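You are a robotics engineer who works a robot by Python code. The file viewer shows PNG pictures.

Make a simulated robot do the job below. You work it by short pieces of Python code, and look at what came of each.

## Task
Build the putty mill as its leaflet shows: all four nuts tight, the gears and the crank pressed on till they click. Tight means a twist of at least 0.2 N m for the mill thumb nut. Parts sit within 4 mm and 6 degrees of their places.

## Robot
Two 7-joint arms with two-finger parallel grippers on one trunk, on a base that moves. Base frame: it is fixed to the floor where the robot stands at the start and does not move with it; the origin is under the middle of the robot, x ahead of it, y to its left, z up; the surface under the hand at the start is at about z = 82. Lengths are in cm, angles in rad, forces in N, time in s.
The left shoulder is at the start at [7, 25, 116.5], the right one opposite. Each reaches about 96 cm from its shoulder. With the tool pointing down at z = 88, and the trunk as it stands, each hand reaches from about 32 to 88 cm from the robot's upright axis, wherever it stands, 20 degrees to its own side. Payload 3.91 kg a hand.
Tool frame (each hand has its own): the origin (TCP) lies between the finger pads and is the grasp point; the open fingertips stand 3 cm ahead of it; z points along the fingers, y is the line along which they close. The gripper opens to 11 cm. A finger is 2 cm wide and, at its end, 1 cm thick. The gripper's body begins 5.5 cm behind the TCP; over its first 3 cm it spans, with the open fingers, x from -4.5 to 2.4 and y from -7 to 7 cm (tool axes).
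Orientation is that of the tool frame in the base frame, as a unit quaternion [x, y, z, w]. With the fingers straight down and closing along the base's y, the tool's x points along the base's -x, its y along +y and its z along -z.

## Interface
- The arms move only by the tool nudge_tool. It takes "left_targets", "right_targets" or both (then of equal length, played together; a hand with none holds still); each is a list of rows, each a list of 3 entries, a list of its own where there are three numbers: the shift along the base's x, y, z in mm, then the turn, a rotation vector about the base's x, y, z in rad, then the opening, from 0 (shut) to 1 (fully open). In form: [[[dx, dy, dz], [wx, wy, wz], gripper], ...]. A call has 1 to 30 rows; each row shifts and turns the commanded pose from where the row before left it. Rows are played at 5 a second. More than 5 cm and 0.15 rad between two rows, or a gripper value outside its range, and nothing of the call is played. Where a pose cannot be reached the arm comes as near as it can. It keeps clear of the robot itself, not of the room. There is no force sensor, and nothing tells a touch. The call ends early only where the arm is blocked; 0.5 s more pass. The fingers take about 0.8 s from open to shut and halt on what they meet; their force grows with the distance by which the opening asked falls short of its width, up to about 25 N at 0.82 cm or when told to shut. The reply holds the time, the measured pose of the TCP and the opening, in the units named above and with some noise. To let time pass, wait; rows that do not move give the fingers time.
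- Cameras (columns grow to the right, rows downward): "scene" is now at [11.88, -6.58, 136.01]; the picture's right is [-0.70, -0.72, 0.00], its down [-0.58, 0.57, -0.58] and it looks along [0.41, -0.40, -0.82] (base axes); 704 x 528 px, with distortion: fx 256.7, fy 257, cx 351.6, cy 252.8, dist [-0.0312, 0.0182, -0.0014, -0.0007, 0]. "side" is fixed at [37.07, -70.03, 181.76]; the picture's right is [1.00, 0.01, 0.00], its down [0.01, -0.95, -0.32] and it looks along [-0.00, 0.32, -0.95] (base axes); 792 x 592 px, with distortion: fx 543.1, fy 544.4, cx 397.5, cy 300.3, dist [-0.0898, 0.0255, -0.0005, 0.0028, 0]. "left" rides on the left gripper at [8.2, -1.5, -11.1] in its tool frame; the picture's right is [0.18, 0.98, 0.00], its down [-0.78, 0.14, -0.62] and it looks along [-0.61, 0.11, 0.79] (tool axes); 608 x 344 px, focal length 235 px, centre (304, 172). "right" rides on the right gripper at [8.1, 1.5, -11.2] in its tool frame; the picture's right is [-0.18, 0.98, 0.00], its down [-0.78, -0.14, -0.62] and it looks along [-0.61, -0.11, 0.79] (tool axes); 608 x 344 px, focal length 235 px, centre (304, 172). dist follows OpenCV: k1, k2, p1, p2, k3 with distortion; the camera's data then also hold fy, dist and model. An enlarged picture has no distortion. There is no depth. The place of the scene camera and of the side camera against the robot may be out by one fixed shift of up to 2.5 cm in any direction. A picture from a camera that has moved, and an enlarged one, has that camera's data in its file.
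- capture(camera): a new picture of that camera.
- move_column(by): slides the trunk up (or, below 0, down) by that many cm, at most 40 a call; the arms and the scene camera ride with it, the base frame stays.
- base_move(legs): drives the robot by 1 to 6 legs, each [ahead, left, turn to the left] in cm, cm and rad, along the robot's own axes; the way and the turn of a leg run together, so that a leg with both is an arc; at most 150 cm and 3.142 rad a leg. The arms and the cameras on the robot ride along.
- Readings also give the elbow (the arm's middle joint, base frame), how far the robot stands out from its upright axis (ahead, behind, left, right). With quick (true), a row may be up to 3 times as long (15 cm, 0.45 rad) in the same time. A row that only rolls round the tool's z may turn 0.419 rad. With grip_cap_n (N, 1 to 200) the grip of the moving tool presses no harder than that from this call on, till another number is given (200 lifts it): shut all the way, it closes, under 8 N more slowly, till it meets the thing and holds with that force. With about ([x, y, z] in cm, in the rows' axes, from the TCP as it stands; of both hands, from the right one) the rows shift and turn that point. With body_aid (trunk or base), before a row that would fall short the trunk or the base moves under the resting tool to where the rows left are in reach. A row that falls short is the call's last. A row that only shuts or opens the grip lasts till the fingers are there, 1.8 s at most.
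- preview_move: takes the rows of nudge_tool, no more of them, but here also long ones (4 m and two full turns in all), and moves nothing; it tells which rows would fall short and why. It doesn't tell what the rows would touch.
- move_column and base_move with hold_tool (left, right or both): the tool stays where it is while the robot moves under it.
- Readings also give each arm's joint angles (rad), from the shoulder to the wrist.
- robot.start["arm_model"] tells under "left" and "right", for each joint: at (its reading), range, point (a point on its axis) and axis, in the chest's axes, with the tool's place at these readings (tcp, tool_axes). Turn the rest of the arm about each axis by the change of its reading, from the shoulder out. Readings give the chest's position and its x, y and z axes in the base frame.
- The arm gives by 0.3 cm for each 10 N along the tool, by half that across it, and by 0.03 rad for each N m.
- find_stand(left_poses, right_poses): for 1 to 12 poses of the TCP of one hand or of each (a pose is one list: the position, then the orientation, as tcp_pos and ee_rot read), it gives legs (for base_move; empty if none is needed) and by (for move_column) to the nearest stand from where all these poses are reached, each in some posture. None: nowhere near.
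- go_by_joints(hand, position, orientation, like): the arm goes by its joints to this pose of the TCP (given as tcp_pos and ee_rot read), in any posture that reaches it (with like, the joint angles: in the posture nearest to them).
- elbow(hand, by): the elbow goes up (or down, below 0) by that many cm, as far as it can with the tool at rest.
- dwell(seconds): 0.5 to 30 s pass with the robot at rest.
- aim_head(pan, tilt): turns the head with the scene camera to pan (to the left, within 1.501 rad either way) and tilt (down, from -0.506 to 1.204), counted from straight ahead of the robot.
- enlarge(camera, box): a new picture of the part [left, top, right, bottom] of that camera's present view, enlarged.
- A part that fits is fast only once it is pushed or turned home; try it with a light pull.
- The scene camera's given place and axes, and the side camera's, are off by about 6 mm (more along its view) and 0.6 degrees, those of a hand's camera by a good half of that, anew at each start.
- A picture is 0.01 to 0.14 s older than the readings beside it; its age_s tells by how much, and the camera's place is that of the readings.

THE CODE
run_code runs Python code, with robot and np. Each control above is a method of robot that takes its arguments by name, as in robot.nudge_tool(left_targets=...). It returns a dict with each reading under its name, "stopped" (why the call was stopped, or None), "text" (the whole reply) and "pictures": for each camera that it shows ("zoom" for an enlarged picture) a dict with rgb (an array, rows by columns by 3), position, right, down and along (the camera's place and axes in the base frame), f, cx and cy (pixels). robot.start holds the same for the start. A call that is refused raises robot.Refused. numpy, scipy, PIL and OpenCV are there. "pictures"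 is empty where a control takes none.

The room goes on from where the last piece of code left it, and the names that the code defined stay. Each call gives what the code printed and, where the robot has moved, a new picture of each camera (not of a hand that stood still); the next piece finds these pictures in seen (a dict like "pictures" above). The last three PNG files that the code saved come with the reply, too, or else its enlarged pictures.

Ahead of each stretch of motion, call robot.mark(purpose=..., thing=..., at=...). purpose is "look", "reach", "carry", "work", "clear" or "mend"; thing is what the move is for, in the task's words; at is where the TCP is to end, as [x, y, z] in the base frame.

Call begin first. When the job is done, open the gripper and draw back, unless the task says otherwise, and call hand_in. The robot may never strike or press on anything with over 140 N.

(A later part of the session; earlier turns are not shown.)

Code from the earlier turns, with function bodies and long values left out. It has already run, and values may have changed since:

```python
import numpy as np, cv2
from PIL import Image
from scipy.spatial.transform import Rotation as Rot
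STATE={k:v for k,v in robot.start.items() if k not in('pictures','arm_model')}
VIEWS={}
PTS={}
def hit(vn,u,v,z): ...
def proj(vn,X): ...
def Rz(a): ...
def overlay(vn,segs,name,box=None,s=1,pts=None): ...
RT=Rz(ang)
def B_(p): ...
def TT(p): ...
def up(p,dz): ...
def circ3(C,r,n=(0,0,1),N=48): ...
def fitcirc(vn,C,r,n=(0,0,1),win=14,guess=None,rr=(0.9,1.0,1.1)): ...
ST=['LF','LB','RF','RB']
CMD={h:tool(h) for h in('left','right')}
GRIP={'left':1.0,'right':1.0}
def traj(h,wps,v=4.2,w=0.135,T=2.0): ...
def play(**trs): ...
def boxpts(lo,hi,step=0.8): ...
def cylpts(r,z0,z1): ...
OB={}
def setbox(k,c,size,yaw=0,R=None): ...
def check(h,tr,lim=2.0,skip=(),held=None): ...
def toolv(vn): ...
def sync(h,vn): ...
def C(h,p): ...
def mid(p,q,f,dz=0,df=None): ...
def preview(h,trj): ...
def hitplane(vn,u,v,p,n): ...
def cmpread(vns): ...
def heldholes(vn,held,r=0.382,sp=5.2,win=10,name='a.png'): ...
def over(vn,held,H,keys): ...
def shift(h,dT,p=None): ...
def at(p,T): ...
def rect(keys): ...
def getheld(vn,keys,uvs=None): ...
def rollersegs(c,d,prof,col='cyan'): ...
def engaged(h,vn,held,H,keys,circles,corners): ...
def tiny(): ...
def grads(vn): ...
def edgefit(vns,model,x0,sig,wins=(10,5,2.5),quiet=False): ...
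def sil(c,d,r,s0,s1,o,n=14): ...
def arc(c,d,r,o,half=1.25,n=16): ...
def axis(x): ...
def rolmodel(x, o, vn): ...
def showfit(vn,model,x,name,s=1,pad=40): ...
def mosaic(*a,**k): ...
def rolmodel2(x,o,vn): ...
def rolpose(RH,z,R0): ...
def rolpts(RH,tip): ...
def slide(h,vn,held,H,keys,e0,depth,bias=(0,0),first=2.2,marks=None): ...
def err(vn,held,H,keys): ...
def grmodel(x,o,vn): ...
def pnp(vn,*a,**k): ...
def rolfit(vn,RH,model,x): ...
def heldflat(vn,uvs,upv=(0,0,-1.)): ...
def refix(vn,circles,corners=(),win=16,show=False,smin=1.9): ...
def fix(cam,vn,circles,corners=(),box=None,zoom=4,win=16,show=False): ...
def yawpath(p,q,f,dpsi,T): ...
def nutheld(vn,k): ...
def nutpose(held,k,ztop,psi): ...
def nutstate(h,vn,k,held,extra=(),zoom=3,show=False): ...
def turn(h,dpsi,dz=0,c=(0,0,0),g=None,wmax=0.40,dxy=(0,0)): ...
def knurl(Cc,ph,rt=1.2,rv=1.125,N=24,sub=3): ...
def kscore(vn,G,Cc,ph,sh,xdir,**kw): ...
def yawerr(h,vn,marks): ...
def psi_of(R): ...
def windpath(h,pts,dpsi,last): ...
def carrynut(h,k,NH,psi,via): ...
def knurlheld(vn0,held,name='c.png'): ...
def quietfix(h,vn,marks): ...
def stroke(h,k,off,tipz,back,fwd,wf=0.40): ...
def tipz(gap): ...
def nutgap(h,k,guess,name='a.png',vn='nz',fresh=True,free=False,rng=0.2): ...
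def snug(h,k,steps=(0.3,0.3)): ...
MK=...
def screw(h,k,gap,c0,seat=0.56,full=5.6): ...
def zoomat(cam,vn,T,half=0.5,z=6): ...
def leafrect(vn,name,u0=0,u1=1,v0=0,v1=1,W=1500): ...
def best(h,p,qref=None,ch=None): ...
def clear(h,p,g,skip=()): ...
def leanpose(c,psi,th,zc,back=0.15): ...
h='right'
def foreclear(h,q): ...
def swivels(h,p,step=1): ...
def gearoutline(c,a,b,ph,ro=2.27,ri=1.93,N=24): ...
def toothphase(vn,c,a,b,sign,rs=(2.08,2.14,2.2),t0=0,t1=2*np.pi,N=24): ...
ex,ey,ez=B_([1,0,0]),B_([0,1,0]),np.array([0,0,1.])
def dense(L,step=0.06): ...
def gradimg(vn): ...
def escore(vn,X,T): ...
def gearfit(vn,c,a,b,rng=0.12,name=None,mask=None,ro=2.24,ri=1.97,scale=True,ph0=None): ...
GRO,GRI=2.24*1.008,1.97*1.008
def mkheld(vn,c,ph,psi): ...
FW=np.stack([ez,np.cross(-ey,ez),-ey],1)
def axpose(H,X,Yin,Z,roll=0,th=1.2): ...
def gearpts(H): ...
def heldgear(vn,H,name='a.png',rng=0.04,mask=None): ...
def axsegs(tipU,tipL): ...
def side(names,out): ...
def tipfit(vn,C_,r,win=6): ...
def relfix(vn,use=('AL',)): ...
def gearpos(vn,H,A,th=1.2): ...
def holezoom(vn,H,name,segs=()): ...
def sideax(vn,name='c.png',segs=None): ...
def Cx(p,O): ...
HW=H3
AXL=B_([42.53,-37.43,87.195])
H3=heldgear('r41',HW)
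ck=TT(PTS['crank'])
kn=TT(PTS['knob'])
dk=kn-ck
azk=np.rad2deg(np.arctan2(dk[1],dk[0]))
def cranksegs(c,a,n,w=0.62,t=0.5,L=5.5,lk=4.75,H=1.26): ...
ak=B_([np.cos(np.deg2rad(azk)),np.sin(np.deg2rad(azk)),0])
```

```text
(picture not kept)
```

```python
OFFt=(Rot.from_rotvec(B_([0.001,-0.002,0.0])).as_matrix(),B_([0.12,-0.03,-0.56]))
pg=leanpose(ck,200,30,82.03); pa=Cx(up(pg,2.4),OFFt); a=TT(pa[1]); print(np.round(a,1))
pr=shift(h,[0,0.6,0]); tr0=[(*shift(h,[0,0.3,0]),0.0),(*pr,0.0),(*pr,0.56)]
sv=(CMD[h],GRIP[h]); CMD[h]=pr; GRIP[h]=0.56; p0=pr
W=[(shift(h,[0,-1.6,3.0]),0.56,2.2),(at(p0,[42.6,-41.5,97]),0.56),(at(mid(p0,pa,0.14),[42.8,-40,102]),0.5),(at(mid(p0,pa,0.55),[43.5,-24,103.5]),0.4),(at(mid(p0,pa,0.9),[43.7,-10,100]),0.36),(at(pa,a+[0.3,1.2,5]),0.36),(pa,0.36,2.2)]
tr=tr0+traj(h,W); CMD[h],GRIP[h]=sv
check(h,tr[2:],lim=3.0); preview(h,tr)
```

```text
[ 43.3 -11.1  87. ]
right 26 rows; near: {('body', 'BT'): (1.52, 0), ('fing', 'plate'): (1.99, 0), ('fing', 'RF'): (1.07, 0), ('fing', 'RB'): (1.04, 0), ('fing', 'G2'): (0.29, 0), ('fing', 'rolS'): (2.65, 0), ('fing', 'axS'): (2.44, 1), ('fing', 'Y2'): (0.47, 0), ('fing', 'gearK'): (0.83, 2), ('fing', 'gearW'): (0.78, 0), ('fing', 'axG'): (2.56, 3), ('fing', 'R2'): (2.03, 3), ('fing', 'nRB'): (2.02, 4), ('fing', 'nRF'): (2.14, 4), ('body', 'R1'): (1.92, 25), ('body', 'nLF'): (1.49, 25), ('fing', 'crank'): (1.11, 25), ('fing', 'knob'): (2.2, 23), ('body', 'LF'): (2.64, 25), ('body', 'Y1'): (2.33, 25), ('body', 'axG'): (2.8, 25), ('fing', 'table'): (2.02, 25)} | joint margin 0.26 (4, 14) end q [ 1.11  0.43 -1.77  2.06  0.48 -1.39 -1.62]
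preview: every row is in reach
at 383 s; pictures: scene, side
```

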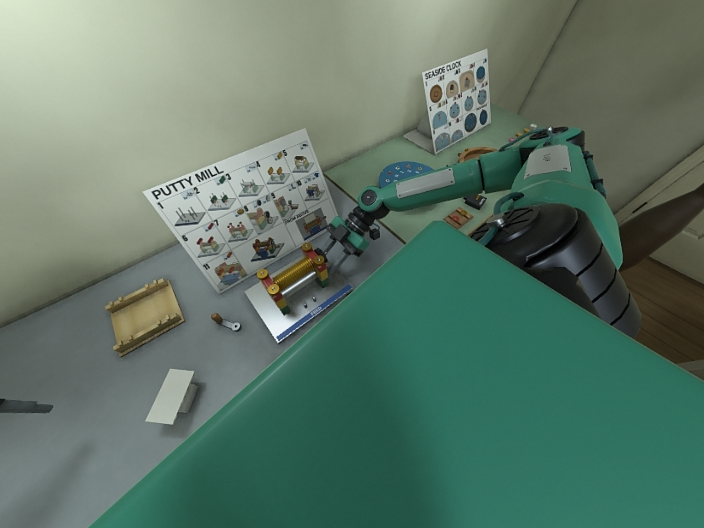

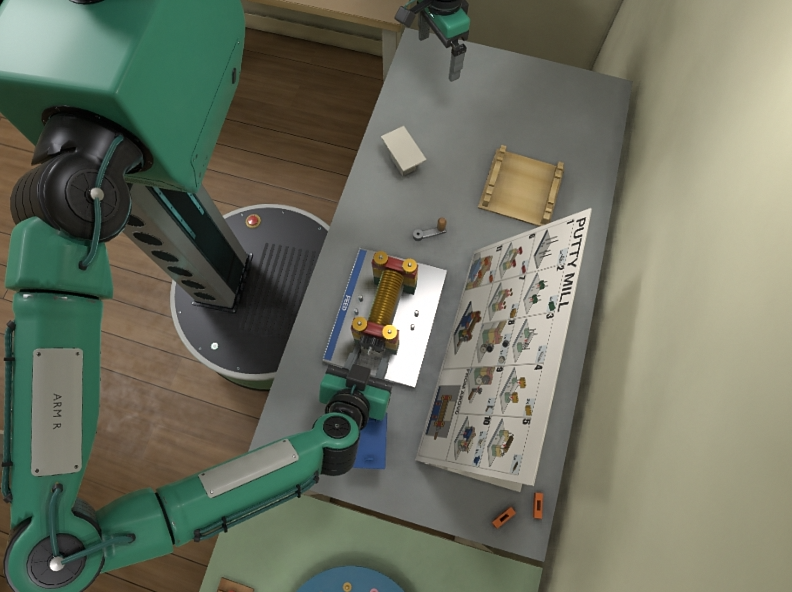

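```python
robot.mark(purpose='clear',thing='white gear',at=[float(x) for x in pr[1]])
play(right=tr[:3])
robot.mark(purpose='reach',thing='crank',at=[float(x) for x in pg[1]])
play(right=tr[3:]); print('elbow',np.round(TT(STATE['right_elbow']),1),foreclear(h,np.array(STATE['right_joint angles'])))
fix(h,'r42',MK+ST+['crank'],['Sb','Sd'],box=[0,0,608,240],zoom=4,win=16); sync(h,'r42')
V=VIEWS['r42']; Image.fromarray(V['rgb']).resize((V['rgb'].shape[1]*3//4,V['rgb'].shape[0]*3//4),Image.LANCZOS).save('b.png')
def hubfit(vn,c,n,win=6,name='a.png',a=None):
    F1=fitcirc(vn,c,1.0,n=n,win=win,rr=(0.98,1.0,1.02)); P1=hitplane(vn,*F1['uv'],c,n); F2=fitcirc(vn,P1,0.32,n=n,win=2); P2=hitplane(vn,*F2['uv'],c,n)
    print(vn,'hub r %.3f hole r %.3f'%(F1['r'],F2['r']),'d mm',np.round(TT(P1-c)*10,2),np.round(TT(P2-c)*10,2))
    if name:
        U=proj(vn,P1); overlay(vn,cranksegs(P1,a,n,w=0.7,t=0.55,L=5.7,lk=4.85),name,box=(U[0]-200,U[1]-460,U[0]+200,U[1]+120),s=1.5)
    return P1,F1['r']
ch_,r_=hubfit('r42',PTS['crank'],ez,a=ak); print(np.round(TT(ch_),2),np.round(TT(toolv('r42')[1]),2),np.round(TT(pg[1]),2))
```

```text
t 384.3 right tcpT [ 42.58 -39.25  88.32] err mm [-0.21 -0.04  5.51] mrad [ 4.  -1.6 -2.1] w 6.2 q [ 0.62  1.31 -1.22  1.92  2.26 -0.71 -1.57] chest z 126.03
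t 390.3 right tcpT [ 43.29 -10.96  87.59] err mm [0.33 1.51 6.22] mrad [-5.2  3.9  3. ] w 4.01 q [ 1.14  0.42 -1.78  2.07  0.51 -1.4  -1.6 ] chest z 125.82
elbow [ 41.1 -50.2 110.2] ('LF', 5.3)
r42 pnp 2 pts, median err 0.03 [] [ 0.8  0.1 -0.8] [ 0.8 -1.   1.3]
    ['PB1', 'crank']
offset cmd-true mm [ 0.19  0.01 -5.32] mrad [ 2.3 -4.  -2.9]
r42 hub r 0.996 hole r 0.320 d mm [0.02 0.   0.  ] [0.   0.01 0.  ]
[ 43.88 -10.81  83.09] [ 43.24 -11.11  87.5 ] [ 43.14 -11.08  85.13]
at 390 s; pictures: scene, right, side, t.png, b.png, a.png
```

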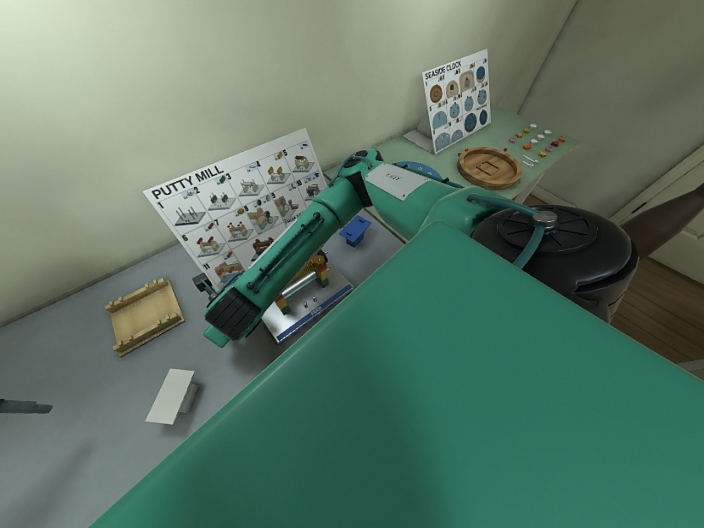

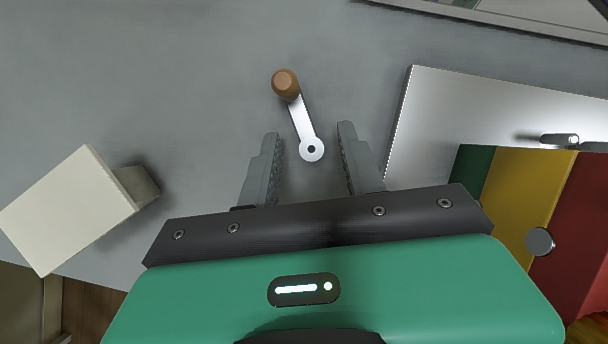

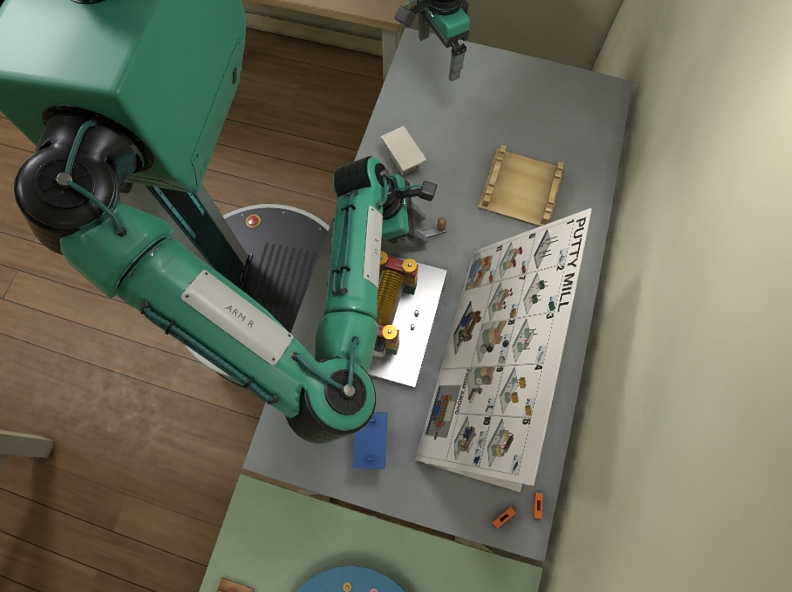

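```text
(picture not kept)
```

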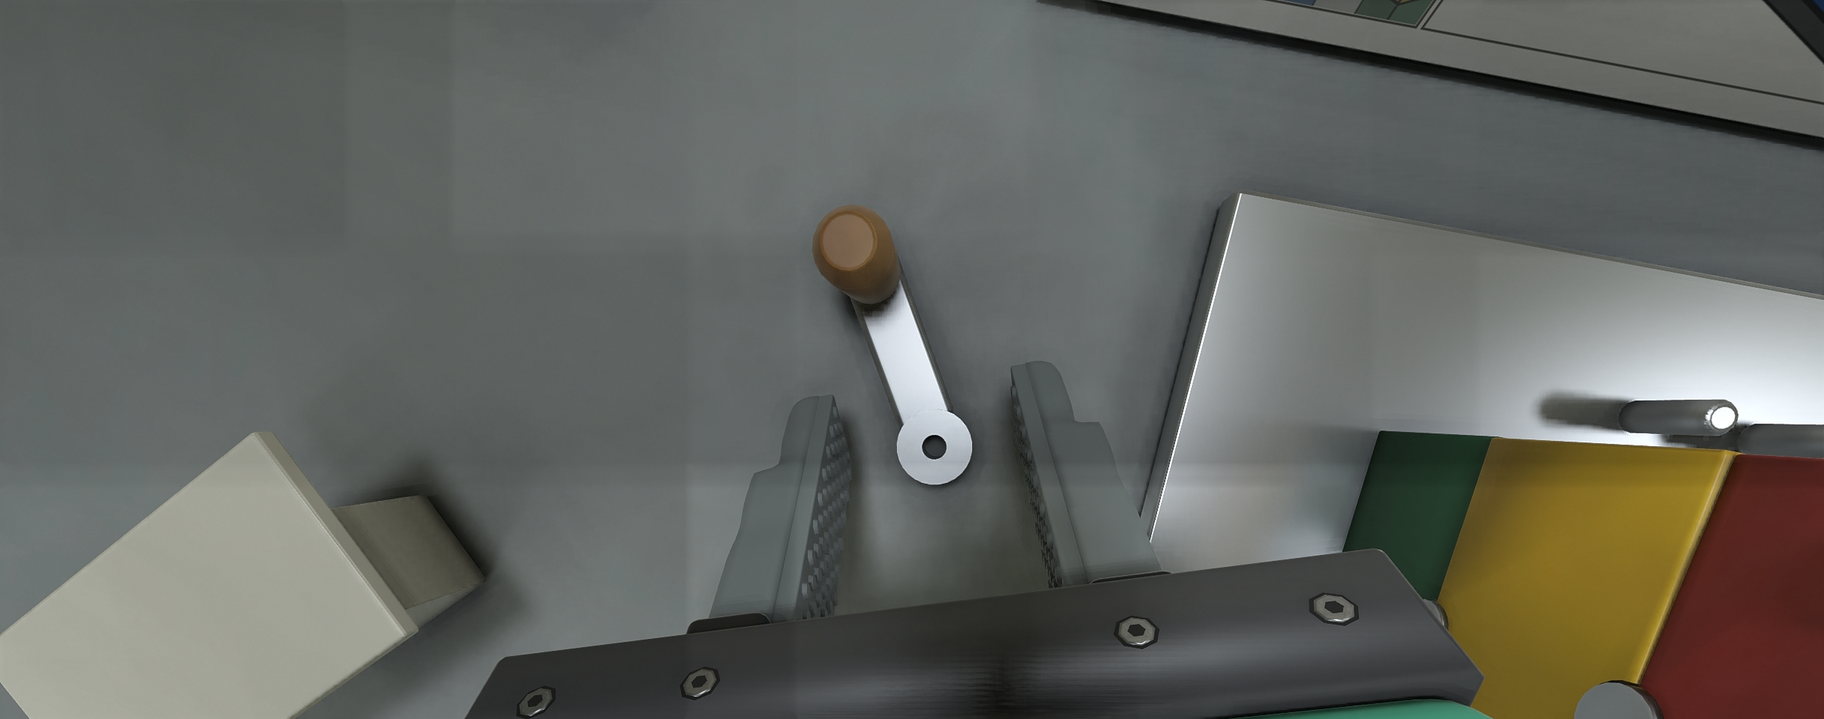

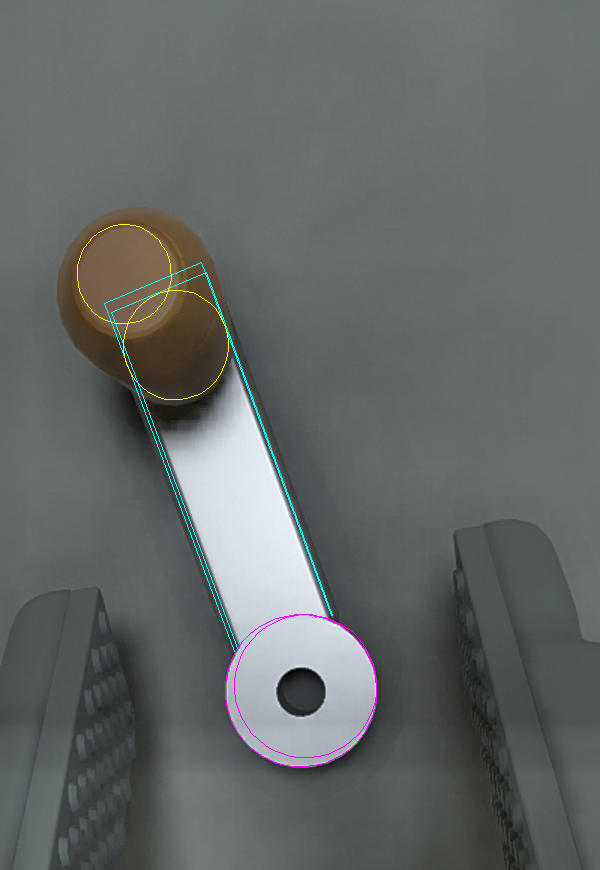

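```python
pg=leanpose(TT(ch_),200.5,30,82.05,back=0.2)
play(right=traj(h,[(C(h,up(pg,0.9)),0.3,1.2),(C(h,pg),0.27,0.6)],T=1.5)+[(*C(h,pg),0.0)])
PTS['crank0']=PTS.pop('crank'); fix(h,'r43',MK+ST,['Sb','Sd'],box=[0,0,608,240],zoom=4,win=16); sync(h,'r43')
cg,r_=hubfit('r43',ch_,ez,win=10,a=ak); R,t=toolv('r43'); print(np.round(TT(cg),2),'true tool',np.round(TT(t),2),'target',np.round(TT(pg[1]),2),'corner z',(t+R@[-1,0,3])[2])
Fk=fitcirc('r43',cg+ak*4.75+ez*3.22,0.55,win=14); Kp=hit('r43',*Fk['uv'],86.31); dk=TT(Kp-cg); print('knob',Fk['r'],np.rad2deg(np.arctan2(dk[1],dk[0])),np.linalg.norm(dk[:2]))
HC=mkheld('r43',cg,np.arctan2(dk[1],dk[0]),200.5); print(np.round(HC['c'],3),np.round(HC['F'],3),np.rad2deg(HC['ph'])%360)
```

```text
t 391.9 right tcpT [ 43.12 -11.06  85.22] err mm [0.05 0.47 6.04] mrad [-4.2  4.6  5.9] w 1.86 q [ 1.11  0.42 -1.81  2.03  0.46 -1.36 -1.6 ] chest z 125.82
r43 no marks
r43 no marks
    []
offset cmd-true mm [ 0.48 -1.31 -5.31] mrad [ 2.5 -5.2 -5.8]
r43 hub r 0.996 hole r 0.321 d mm [-0.2  1.6  0. ] [-0.2   1.61  0.  ]
[ 43.86 -10.65  83.09] true tool [ 43.07 -10.97  85.15] target [ 43.1  -11.1   85.15] corner z 82.04853229496534
knob 0.6059664389120356 31.059383584365097 4.819723886230066
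[-0.29  -0.02   2.211] [[-0.867  0.     0.499]
 [ 0.     1.    -0.   ]
 [-0.499 -0.    -0.867]] 190.39340165963662
at 392 s; pictures: scene, right, side, t.png, a.png
```

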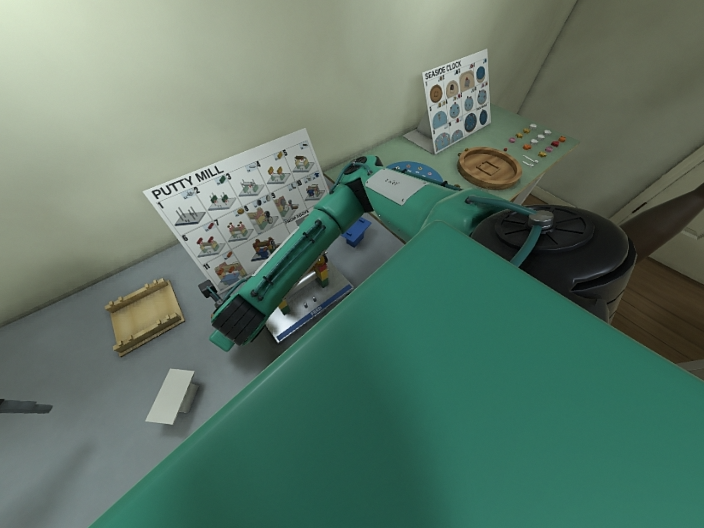

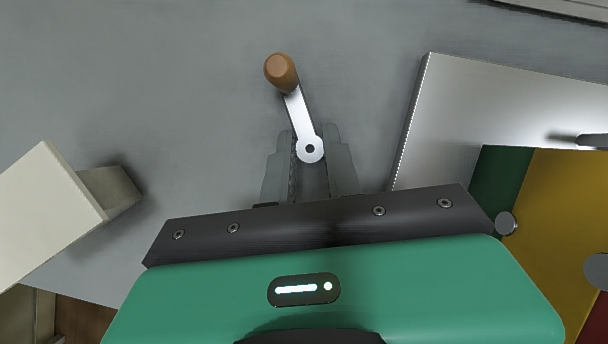

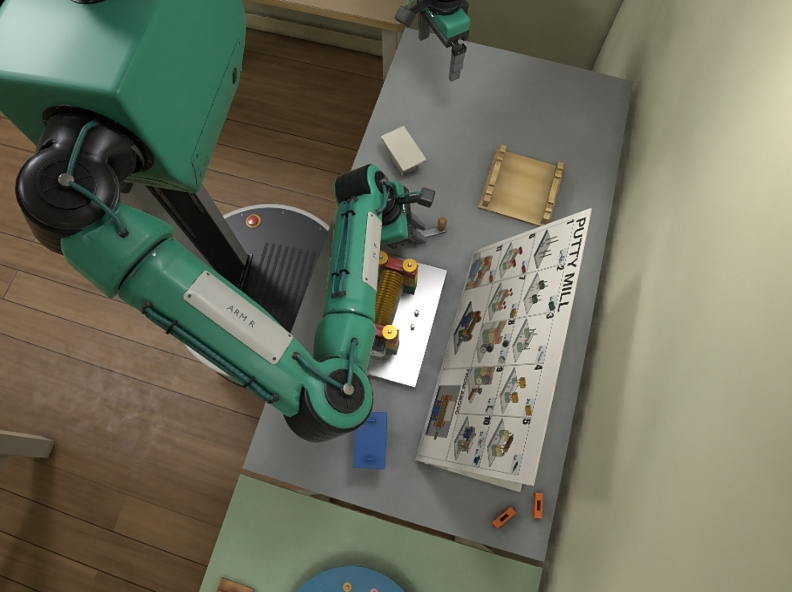

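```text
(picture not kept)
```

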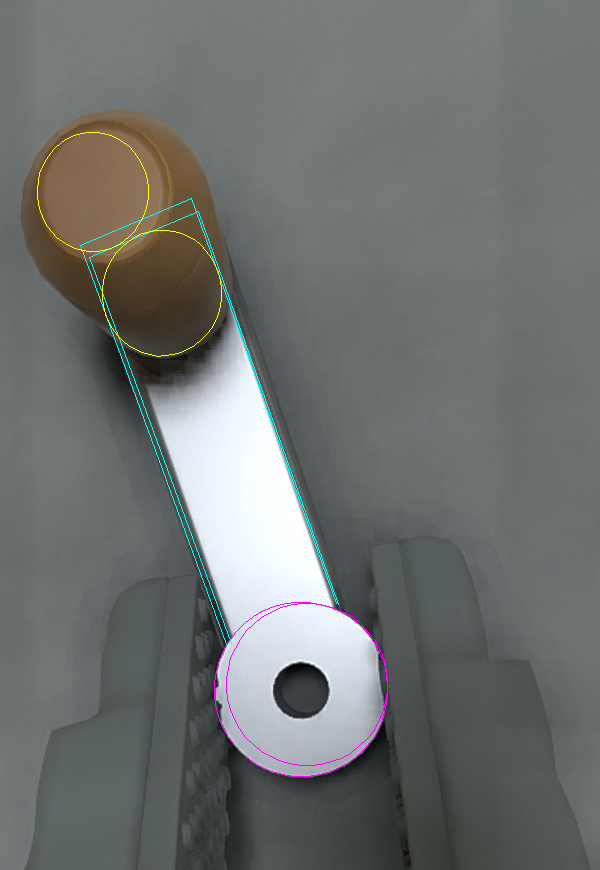

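```python
OB.pop('crank',None); OB.pop('knob',None); HT=1.26
def crankpts(H):
    Pn=np.vstack([cylpts(1.0,-HT,0.01),boxpts((0,-.8,-HT),(5.7,.8,-HT+.55),0.5),cylpts(0.9,-0.7,3.35)+[4.82,0,0]])@Rz(H['ph']).T; return Pn@H['F'].T+H['c']
roll=np.pi-HC['ph']%(2*np.pi); print(np.rad2deg(roll))
au=np.array([42.58,-38.92,91.43]); AXU=B_(au); OFFax=(Rot.from_rotvec(B_([0.0,-0.002,0.0])).as_matrix(),B_([0.11,0.08,-0.50]))
p0=CMD[h]; pa=Cx(axpose(HC,au[0],au[1]-0.6,au[2],roll,HT),OFFax); a=TT(pa[1]); print(np.round(a,2))
W=[(shift(h,[0.3,0.6,3.5]),0,2.0),(at(mid(p0,pa,0.03),[43.6,-9.6,95]),0),(at(mid(p0,pa,0.12),[43.7,-11,102]),0),(at(mid(p0,pa,0.5),[43.3,-25,106]),0),(at(mid(p0,pa,0.85),[42.8,-41,105]),0),(at(pa,a+[0,-1.8,8]),0),(at(pa,a+[0,-1.1,1.0]),0,2.6),(pa,0,0.9)]
tr=traj(h,W); check(h,tr,lim=3.0,held=crankpts(HC)); preview(h,tr)
```

```text
-10.393401659636638
[ 42.82 -42.76  91.77]
right 28 rows; near: {('body', 'LF'): (2.72, 0), ('body', 'Y1'): (2.02, 0), ('body', 'axG'): (2.76, 0), ('body', 'R1'): (1.69, 0), ('body', 'nLF'): (1.49, 0), ('fing', 'table'): (0.19, 0), ('held', 'table'): (-0.03, 0), ('held', 'axG'): (0.44, 27), ('held', 'BT'): (2.82, 24), ('fing', 'axG'): (0.66, 27), ('fing', 'gearK'): (2.21, 27), ('held', 'plate'): (2.01, 27), ('held', 'axS'): (2.04, 27), ('held', 'gearK'): (1.99, 27), ('held', 'gearW'): (2.19, 27), ('body', 'BT'): (2.75, 27), ('fing', 'gearW'): (2.86, 27)} | joint margin 0.30 (4, 10) end q [ 0.62  1.35 -1.17  1.83  2.48 -0.94 -1.58]
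preview: every row is in reach
at 392 s; pictures: scene, side
```

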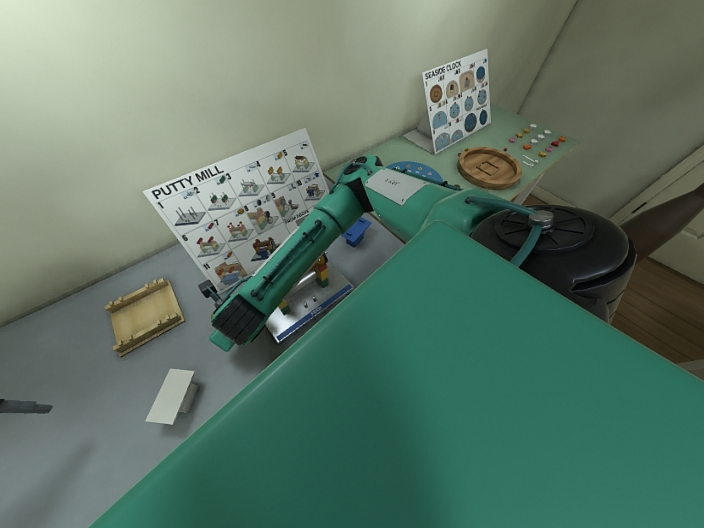

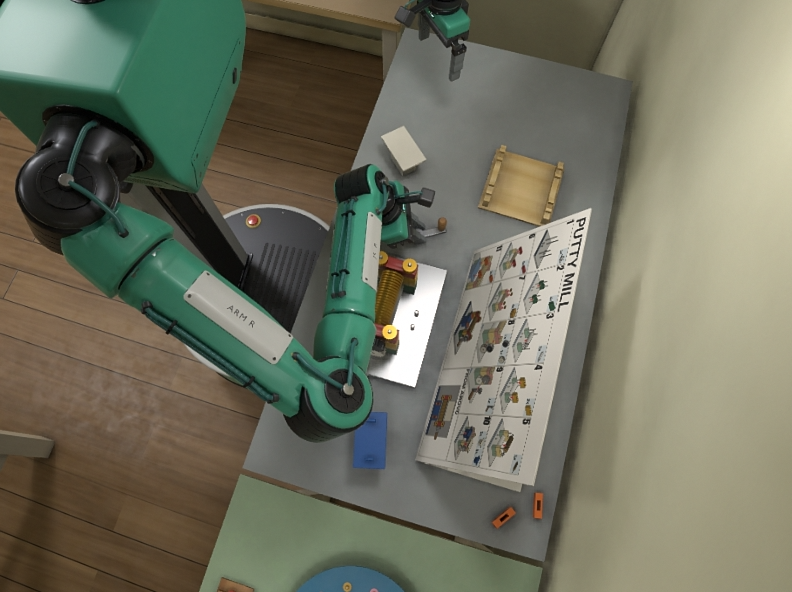

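```python
robot.mark(purpose='carry',thing='crank',at=[float(x) for x in axpose(HC,au[0],au[1]-0.3,au[2],roll,HT)[1]])
play(right=tr)
def heldcrank(vn,H,name='a.png'):
    R,t=toolv(vn); Fw=R@H['F']; c=R@H['c']+t; n=Fw[:,2]; a=Fw@[np.cos(H['ph']),np.sin(H['ph']),0]
    P1,r1=hubfit(vn,c,n,win=2,name=name,a=a); Fk=fitcirc(vn,P1+a*4.82+n*3.22,0.6,n=n,win=3); K=hitplane(vn,*Fk['uv'],P1+n*3.22,n); k=Fw.T@(K-P1)
    print('   knob r %.3f dist %.3f angle %.2f'%(Fk['r'],np.linalg.norm(k[:2]),np.rad2deg(np.arctan2(k[1],k[0]))%360),'| hang off plumb deg %.1f'%np.rad2deg(np.arctan2(TT(K-P1)[0],-TT(K-P1)[2])))
    return dict(c=R.T@(P1-t),F=H['F'],ph=H['ph'])
relfix('r44',use=()); H3=heldcrank('r44',HC); e=gearpos('r44',H3,AXU,HT)
holezoom('r44',H3,'b.png',[(circ3(AXU,0.2,ey),'magenta')])
```

```text
t 398.5 right tcpT [ 42.8  -42.72  92.32] err mm [-0.19  0.44  5.48] mrad [ 0.3 -4.3  2.7] w 1.86 q [ 0.65  1.37 -1.19  1.86  2.48 -0.92 -1.57] chest z 125.84
r44 pnp 7 pts, median err 0.45 [] [ 0.6 -1.3 -2.3] [ 0.6 -0.1 -1.5]
    ['L08', 'L09', 'L12', 'L13', 'L14', 'L17', 'PF1']
r44 pnp 7 pts, median err 0.45 [] [ 0.6 -1.3 -2.3] [ 0.6 -0.1 -1.5]
r44 hub r 0.996 hole r 0.260 d mm [-0.01 -0.   -0.06] [-0.41 -0.   -0.16]
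   knob r 0.613 dist 4.804 angle 190.89 | hang off plumb deg 0.9
inner face centre - tip mm [ 0.27 -5.38 -0.38] Y -39.46 axis tilt mrad [0.6 1.4] true-cmd mm [-0.85 -0.17  4.73]
at 399 s; pictures: scene, right, side, t.png, a.png, b.png
```

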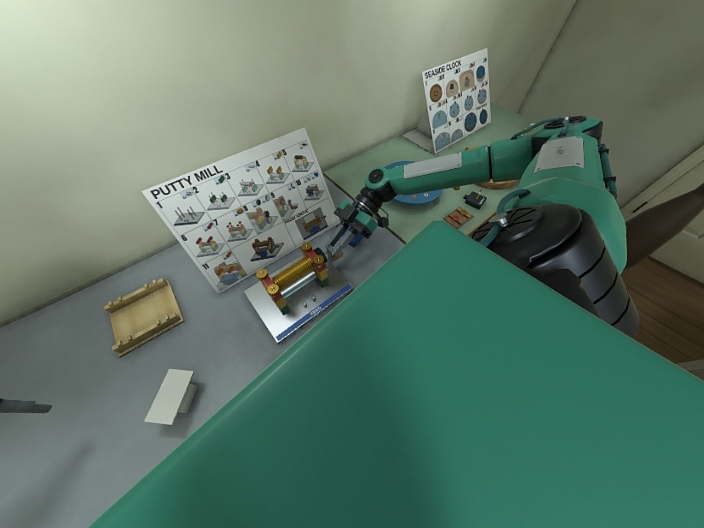

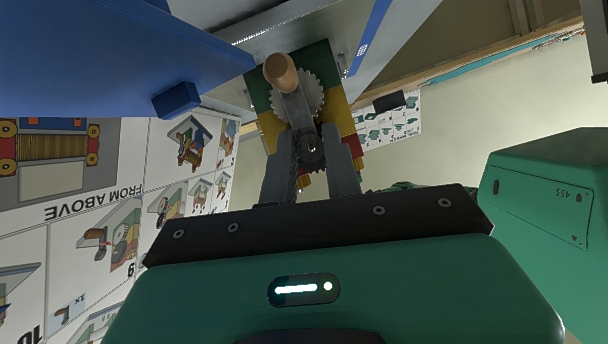

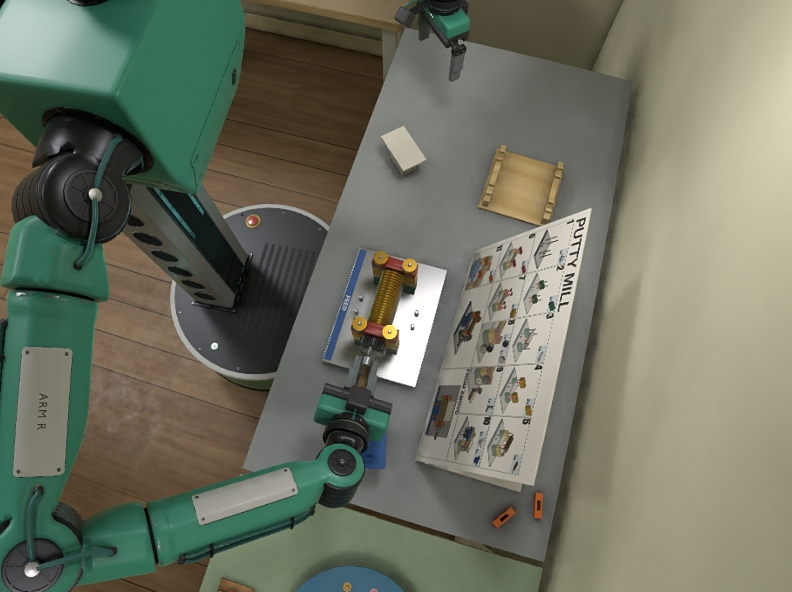

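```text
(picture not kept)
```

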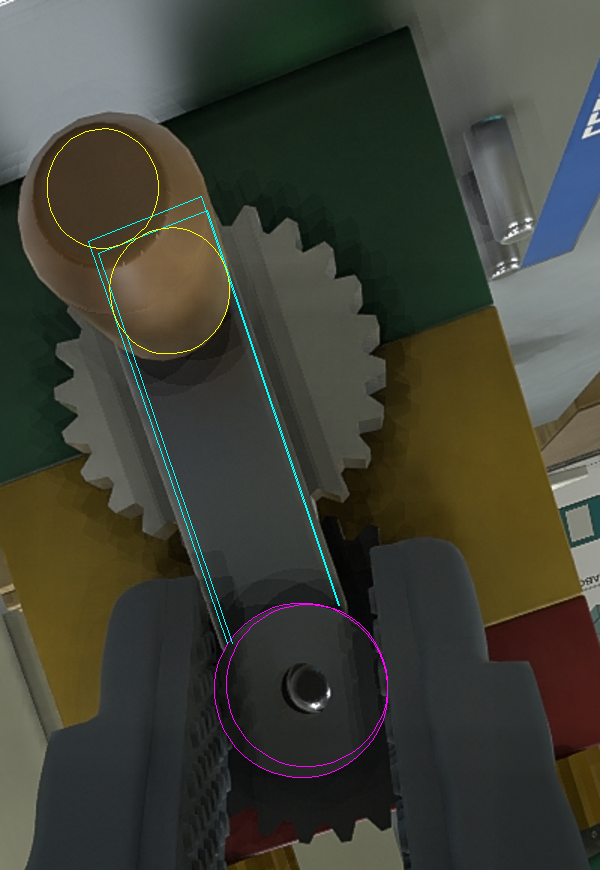

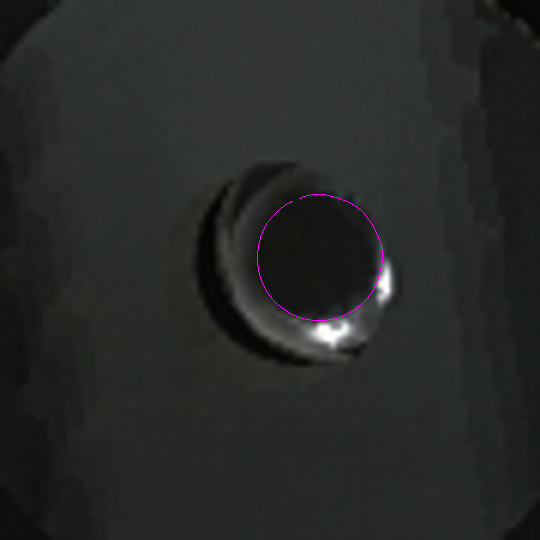

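```python
HC=H3
robot.mark(purpose='work',thing='crank',at=[float(x) for x in axpose(HC,au[0],-37.3,au[2],roll,HT)[1]])
cor=np.array([-0.025,0,0.02])
play(right=traj(h,[(shift(h,cor+[0,0.4,0]),0,0.3),(shift(h,cor+[0,1.0,0]),0,0.22)],T=1.5))
relfix('r45',use=()); H3=heldcrank('r45',HC); e=gearpos('r45',H3,AXU,HT)
sideax('s15'); holezoom('r45',H3,'b.png',[(circ3(AXU,0.2,ey),'magenta')]); Image.open('c1.png').save('e.png'); tiny()
```

```text
t 399.9 right tcpT [ 42.79 -41.72  92.59] err mm [-0.13  0.43  7.98] mrad [ 0.3 -4.3  2.7] w 1.86 q [ 0.65  1.36 -1.19  1.87  2.47 -0.91 -1.55] chest z 125.84
r45 pnp 10 pts, median err 0.34 [] [ 0.4 -2.6 -2.5] [ 0.3 -0.7  1. ]
    ['L00', 'L04', 'L08', 'L09', 'L12', 'L13', 'L14', 'L17', 'PF1', 'PF2']
r45 pnp 10 pts, median err 0.34 [] [ 0.4 -2.6 -2.5] [ 0.3 -0.7  1. ]
r45 hub r 0.995 hole r 0.309 d mm [-0.01 -0.   -0.  ] [-0.17 -0.   -0.02]
   knob r 0.614 dist 4.804 angle 190.89 | hang off plumb deg 0.9
inner face centre - tip mm [0.41 4.04 0.  ] Y -38.52 axis tilt mrad [1.3 0.4] true-cmd mm [-0.44 -0.75  4.88]
s15 pnp 17 pts, median err 0.22 [] [ 0.7 -0.3  0.2] [0.3 0.7 0.3]
    ['L04', 'L08', 'L12', 'L13', 'L16', 'L17', 'FEED', 'PF1', 'PF2', 'PB1', 'PB2', 'LF', 'LB', 'RF', 'RB', 'Sb', 'Sd']
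at 400 s; pictures: scene, right, side, b.png, e.png, t.png
```

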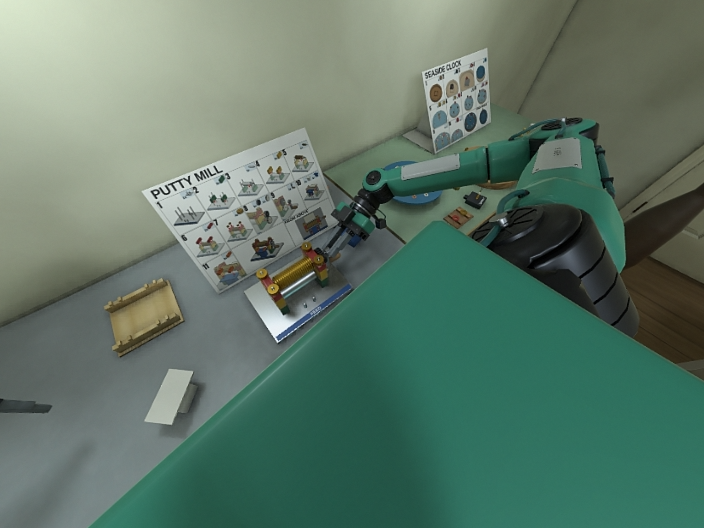

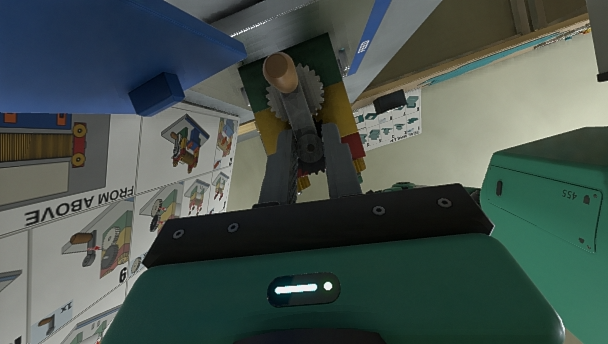

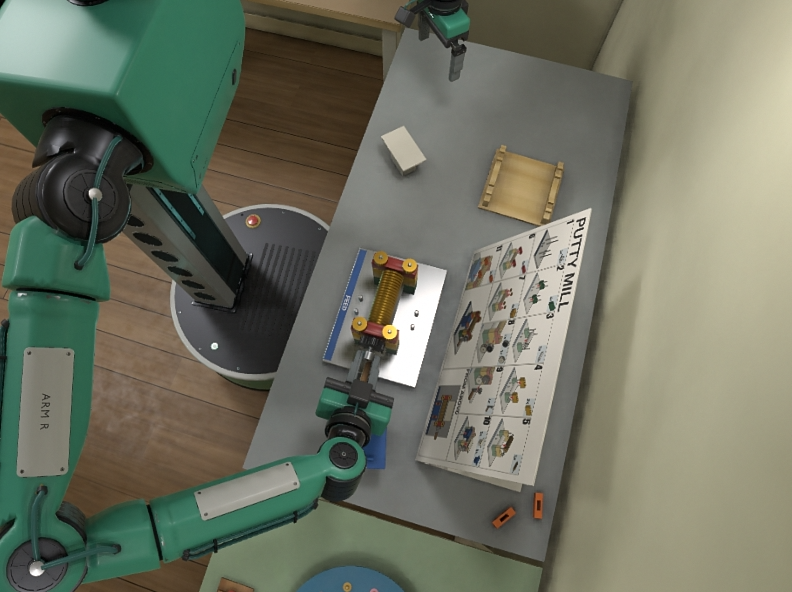

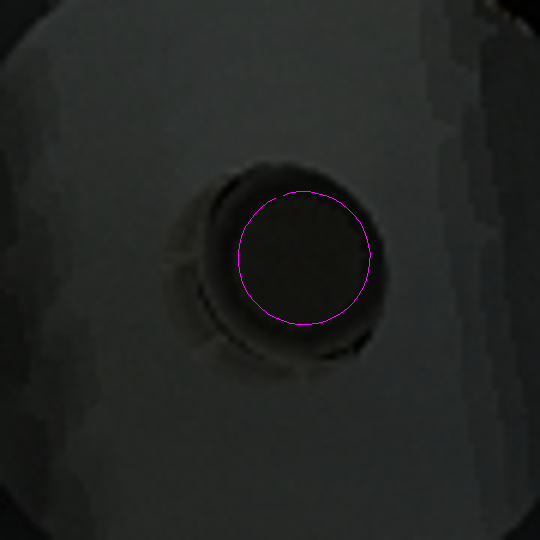

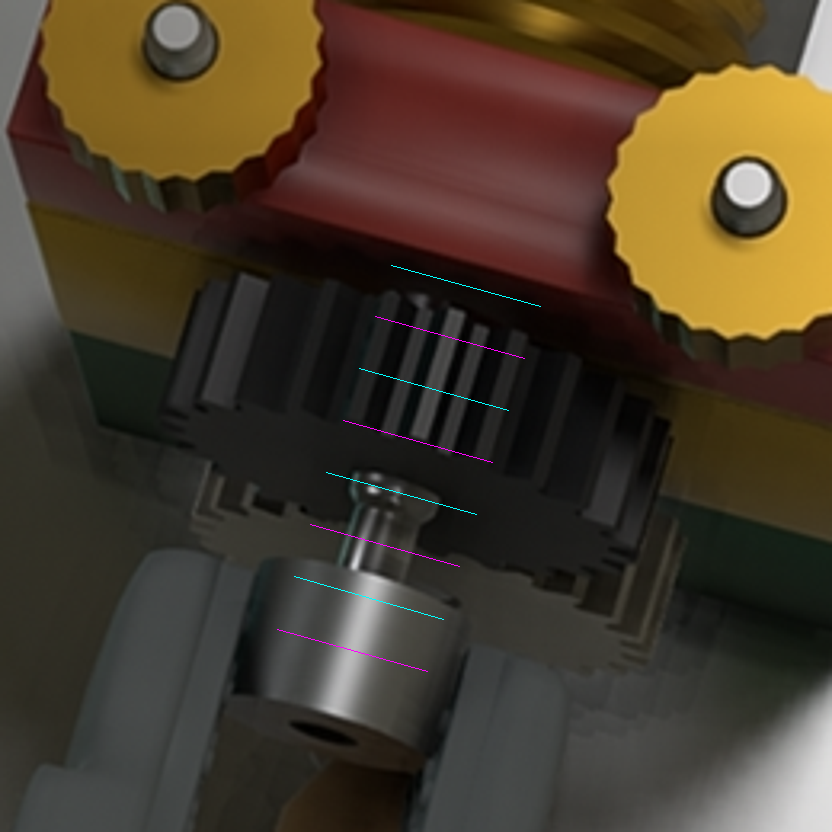

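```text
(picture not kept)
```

```python
play(right=traj(h,[(shift(h,[-0.02,0.9,0]),0,0.35),(shift(h,[-0.02,1.66,0]),0,0.22)],T=1.5))
relfix('r46',use=()); H3=heldcrank('r46',HC); e=gearpos('r46',H3,AXU,HT)
sideax('s16'); holezoom('r46',H3,'b.png'); Image.open('c1.png').save('e.png'); tiny()
```

```text
t 401.6 right tcpT [ 42.7  -40.71  92.47] err mm [-0.78 -6.04  6.78] mrad [-1.5 -4.   4.9] w 1.86 q [ 0.66  1.34 -1.19  1.89  2.44 -0.89 -1.51] chest z 125.79
r46 pnp 6 pts, median err 0.47 [] [ 1.5 -2.  -1.8] [ 0.1  0.3 -0.6]
    ['L08', 'L09', 'L12', 'L13', 'L17', 'PF1']
r46 pnp 6 pts, median err 0.47 [] [ 1.5 -2.  -1.8] [ 0.1  0.3 -0.6]
r46 hub r 0.996 hole r 0.325 d mm [-0.02  0.    0.02] [0.03 0.   0.03]
   knob r 0.616 dist 4.800 angle 191.04 | hang off plumb deg 1.0
inner face centre - tip mm [-0.47 14.54  0.01] Y -37.47 axis tilt mrad [1.4 3.1] true-cmd mm [-1.09 -6.83  4.96]
s16 pnp 17 pts, median err 0.22 [] [ 0.6 -0.3  0.2] [0.2 0.7 0.3]
    ['L04', 'L08', 'L12', 'L13', 'L16', 'L17', 'FEED', 'PF1', 'PF2', 'PB1', 'PB2', 'LF', 'LB', 'RF', 'RB', 'Sb', 'Sd']
at 402 s; pictures: scene, right, side, b.png, e.png, t.png
```

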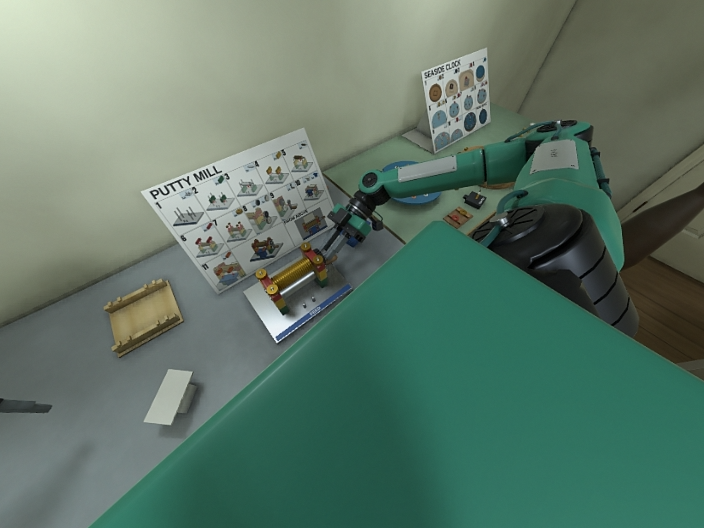

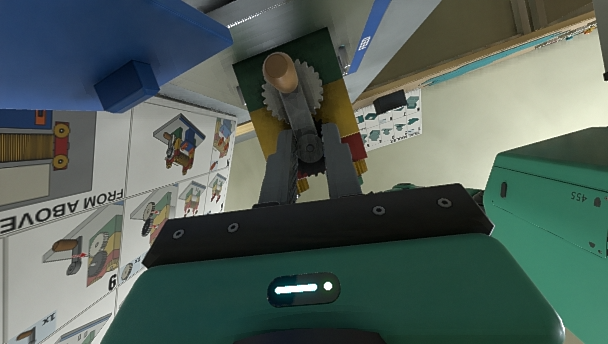

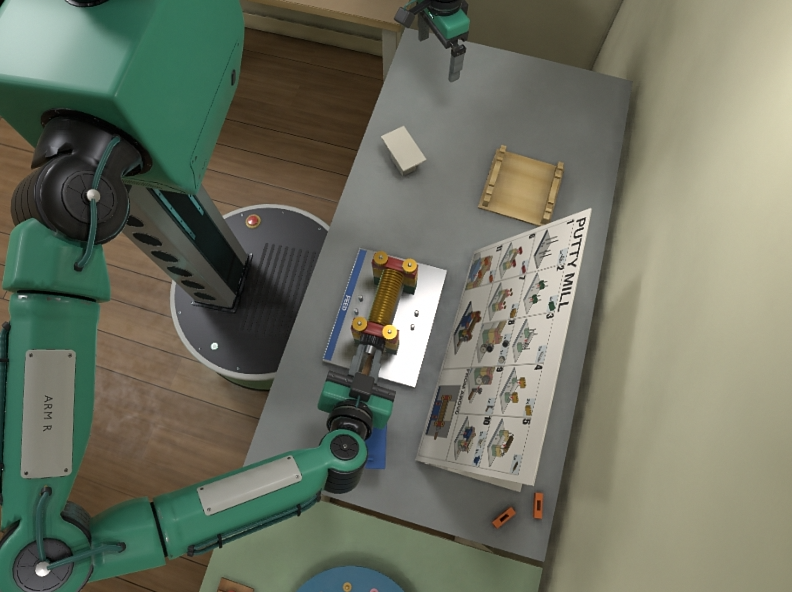

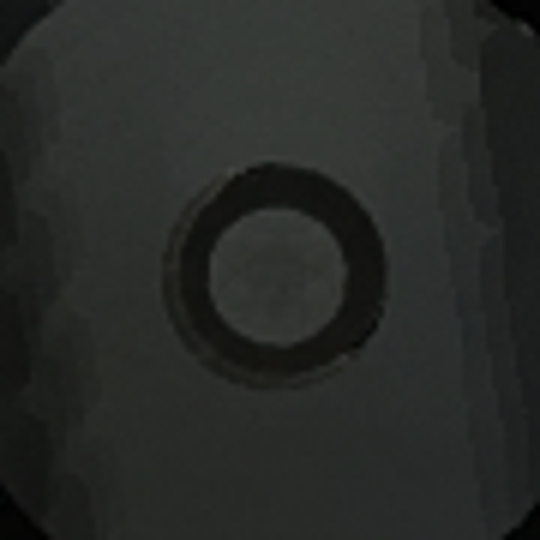

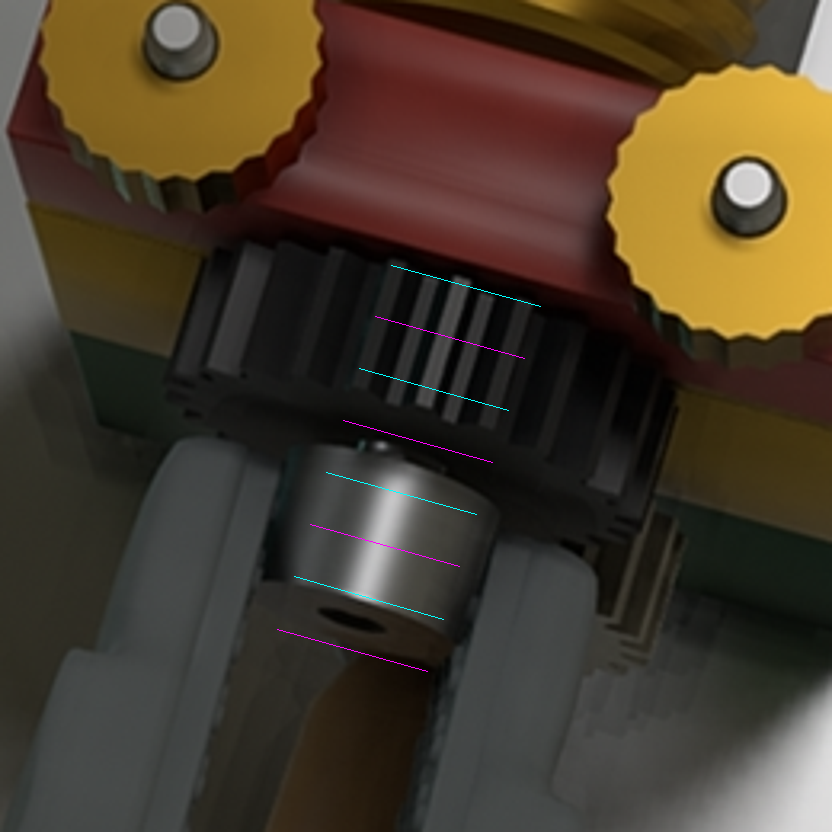

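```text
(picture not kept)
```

```python
ims=[]
for vn in('s12','s13','s15','s16'):
    U=proj(vn,B_([43.6,-37.3,88])); bx=(U[0]-80,U[1]-70,U[0]+70,U[1]+70); V=VIEWS[vn]; old=V['rgb']; V['rgb']=(255*(old/255.)**0.6).astype(np.uint8)
    S=[(gearoutline(B_([42.55,y,87.19]),FW[:,0],FW[:,1],0,GRO,GRI)[48:80],c) for y,c in((-37.2,'cyan'),(-37.5,'magenta'))]
    overlay(vn,S,'tmp_%s.png'%vn,box=bx,s=3); V['rgb']=old; ims.append('tmp_%s.png'%vn)
side(ims,'a.png'); import os
for n in ims: os.remove(n)
sv=VIEWS['r46']['rgb']; VIEWS['r46']['rgb']=(255*(sv/255.)**0.6).astype(np.uint8)
cw,pw,sw=gearfit('r46',B_([42.55,-37.2,87.19]),FW[:,0],FW[:,1],rng=0.08,ro=GRO,ri=GRI,ph0=0,name='b.png',mask=lambda X:np.abs(TT(X.T)[0]-42.55)>1.4 if False else np.abs((X@RT)[:,0]-42.55)>1.4); VIEWS['r46']['rgb']=sv; print(np.round(TT(cw),2))
```

```text
r46 gear d mm [-0.86 -0.22] phase 0.2 scale 1.017 score 2.16
[ 42.57 -37.2   87.1 ]
at 402 s; pictures: a.png, b.png
```

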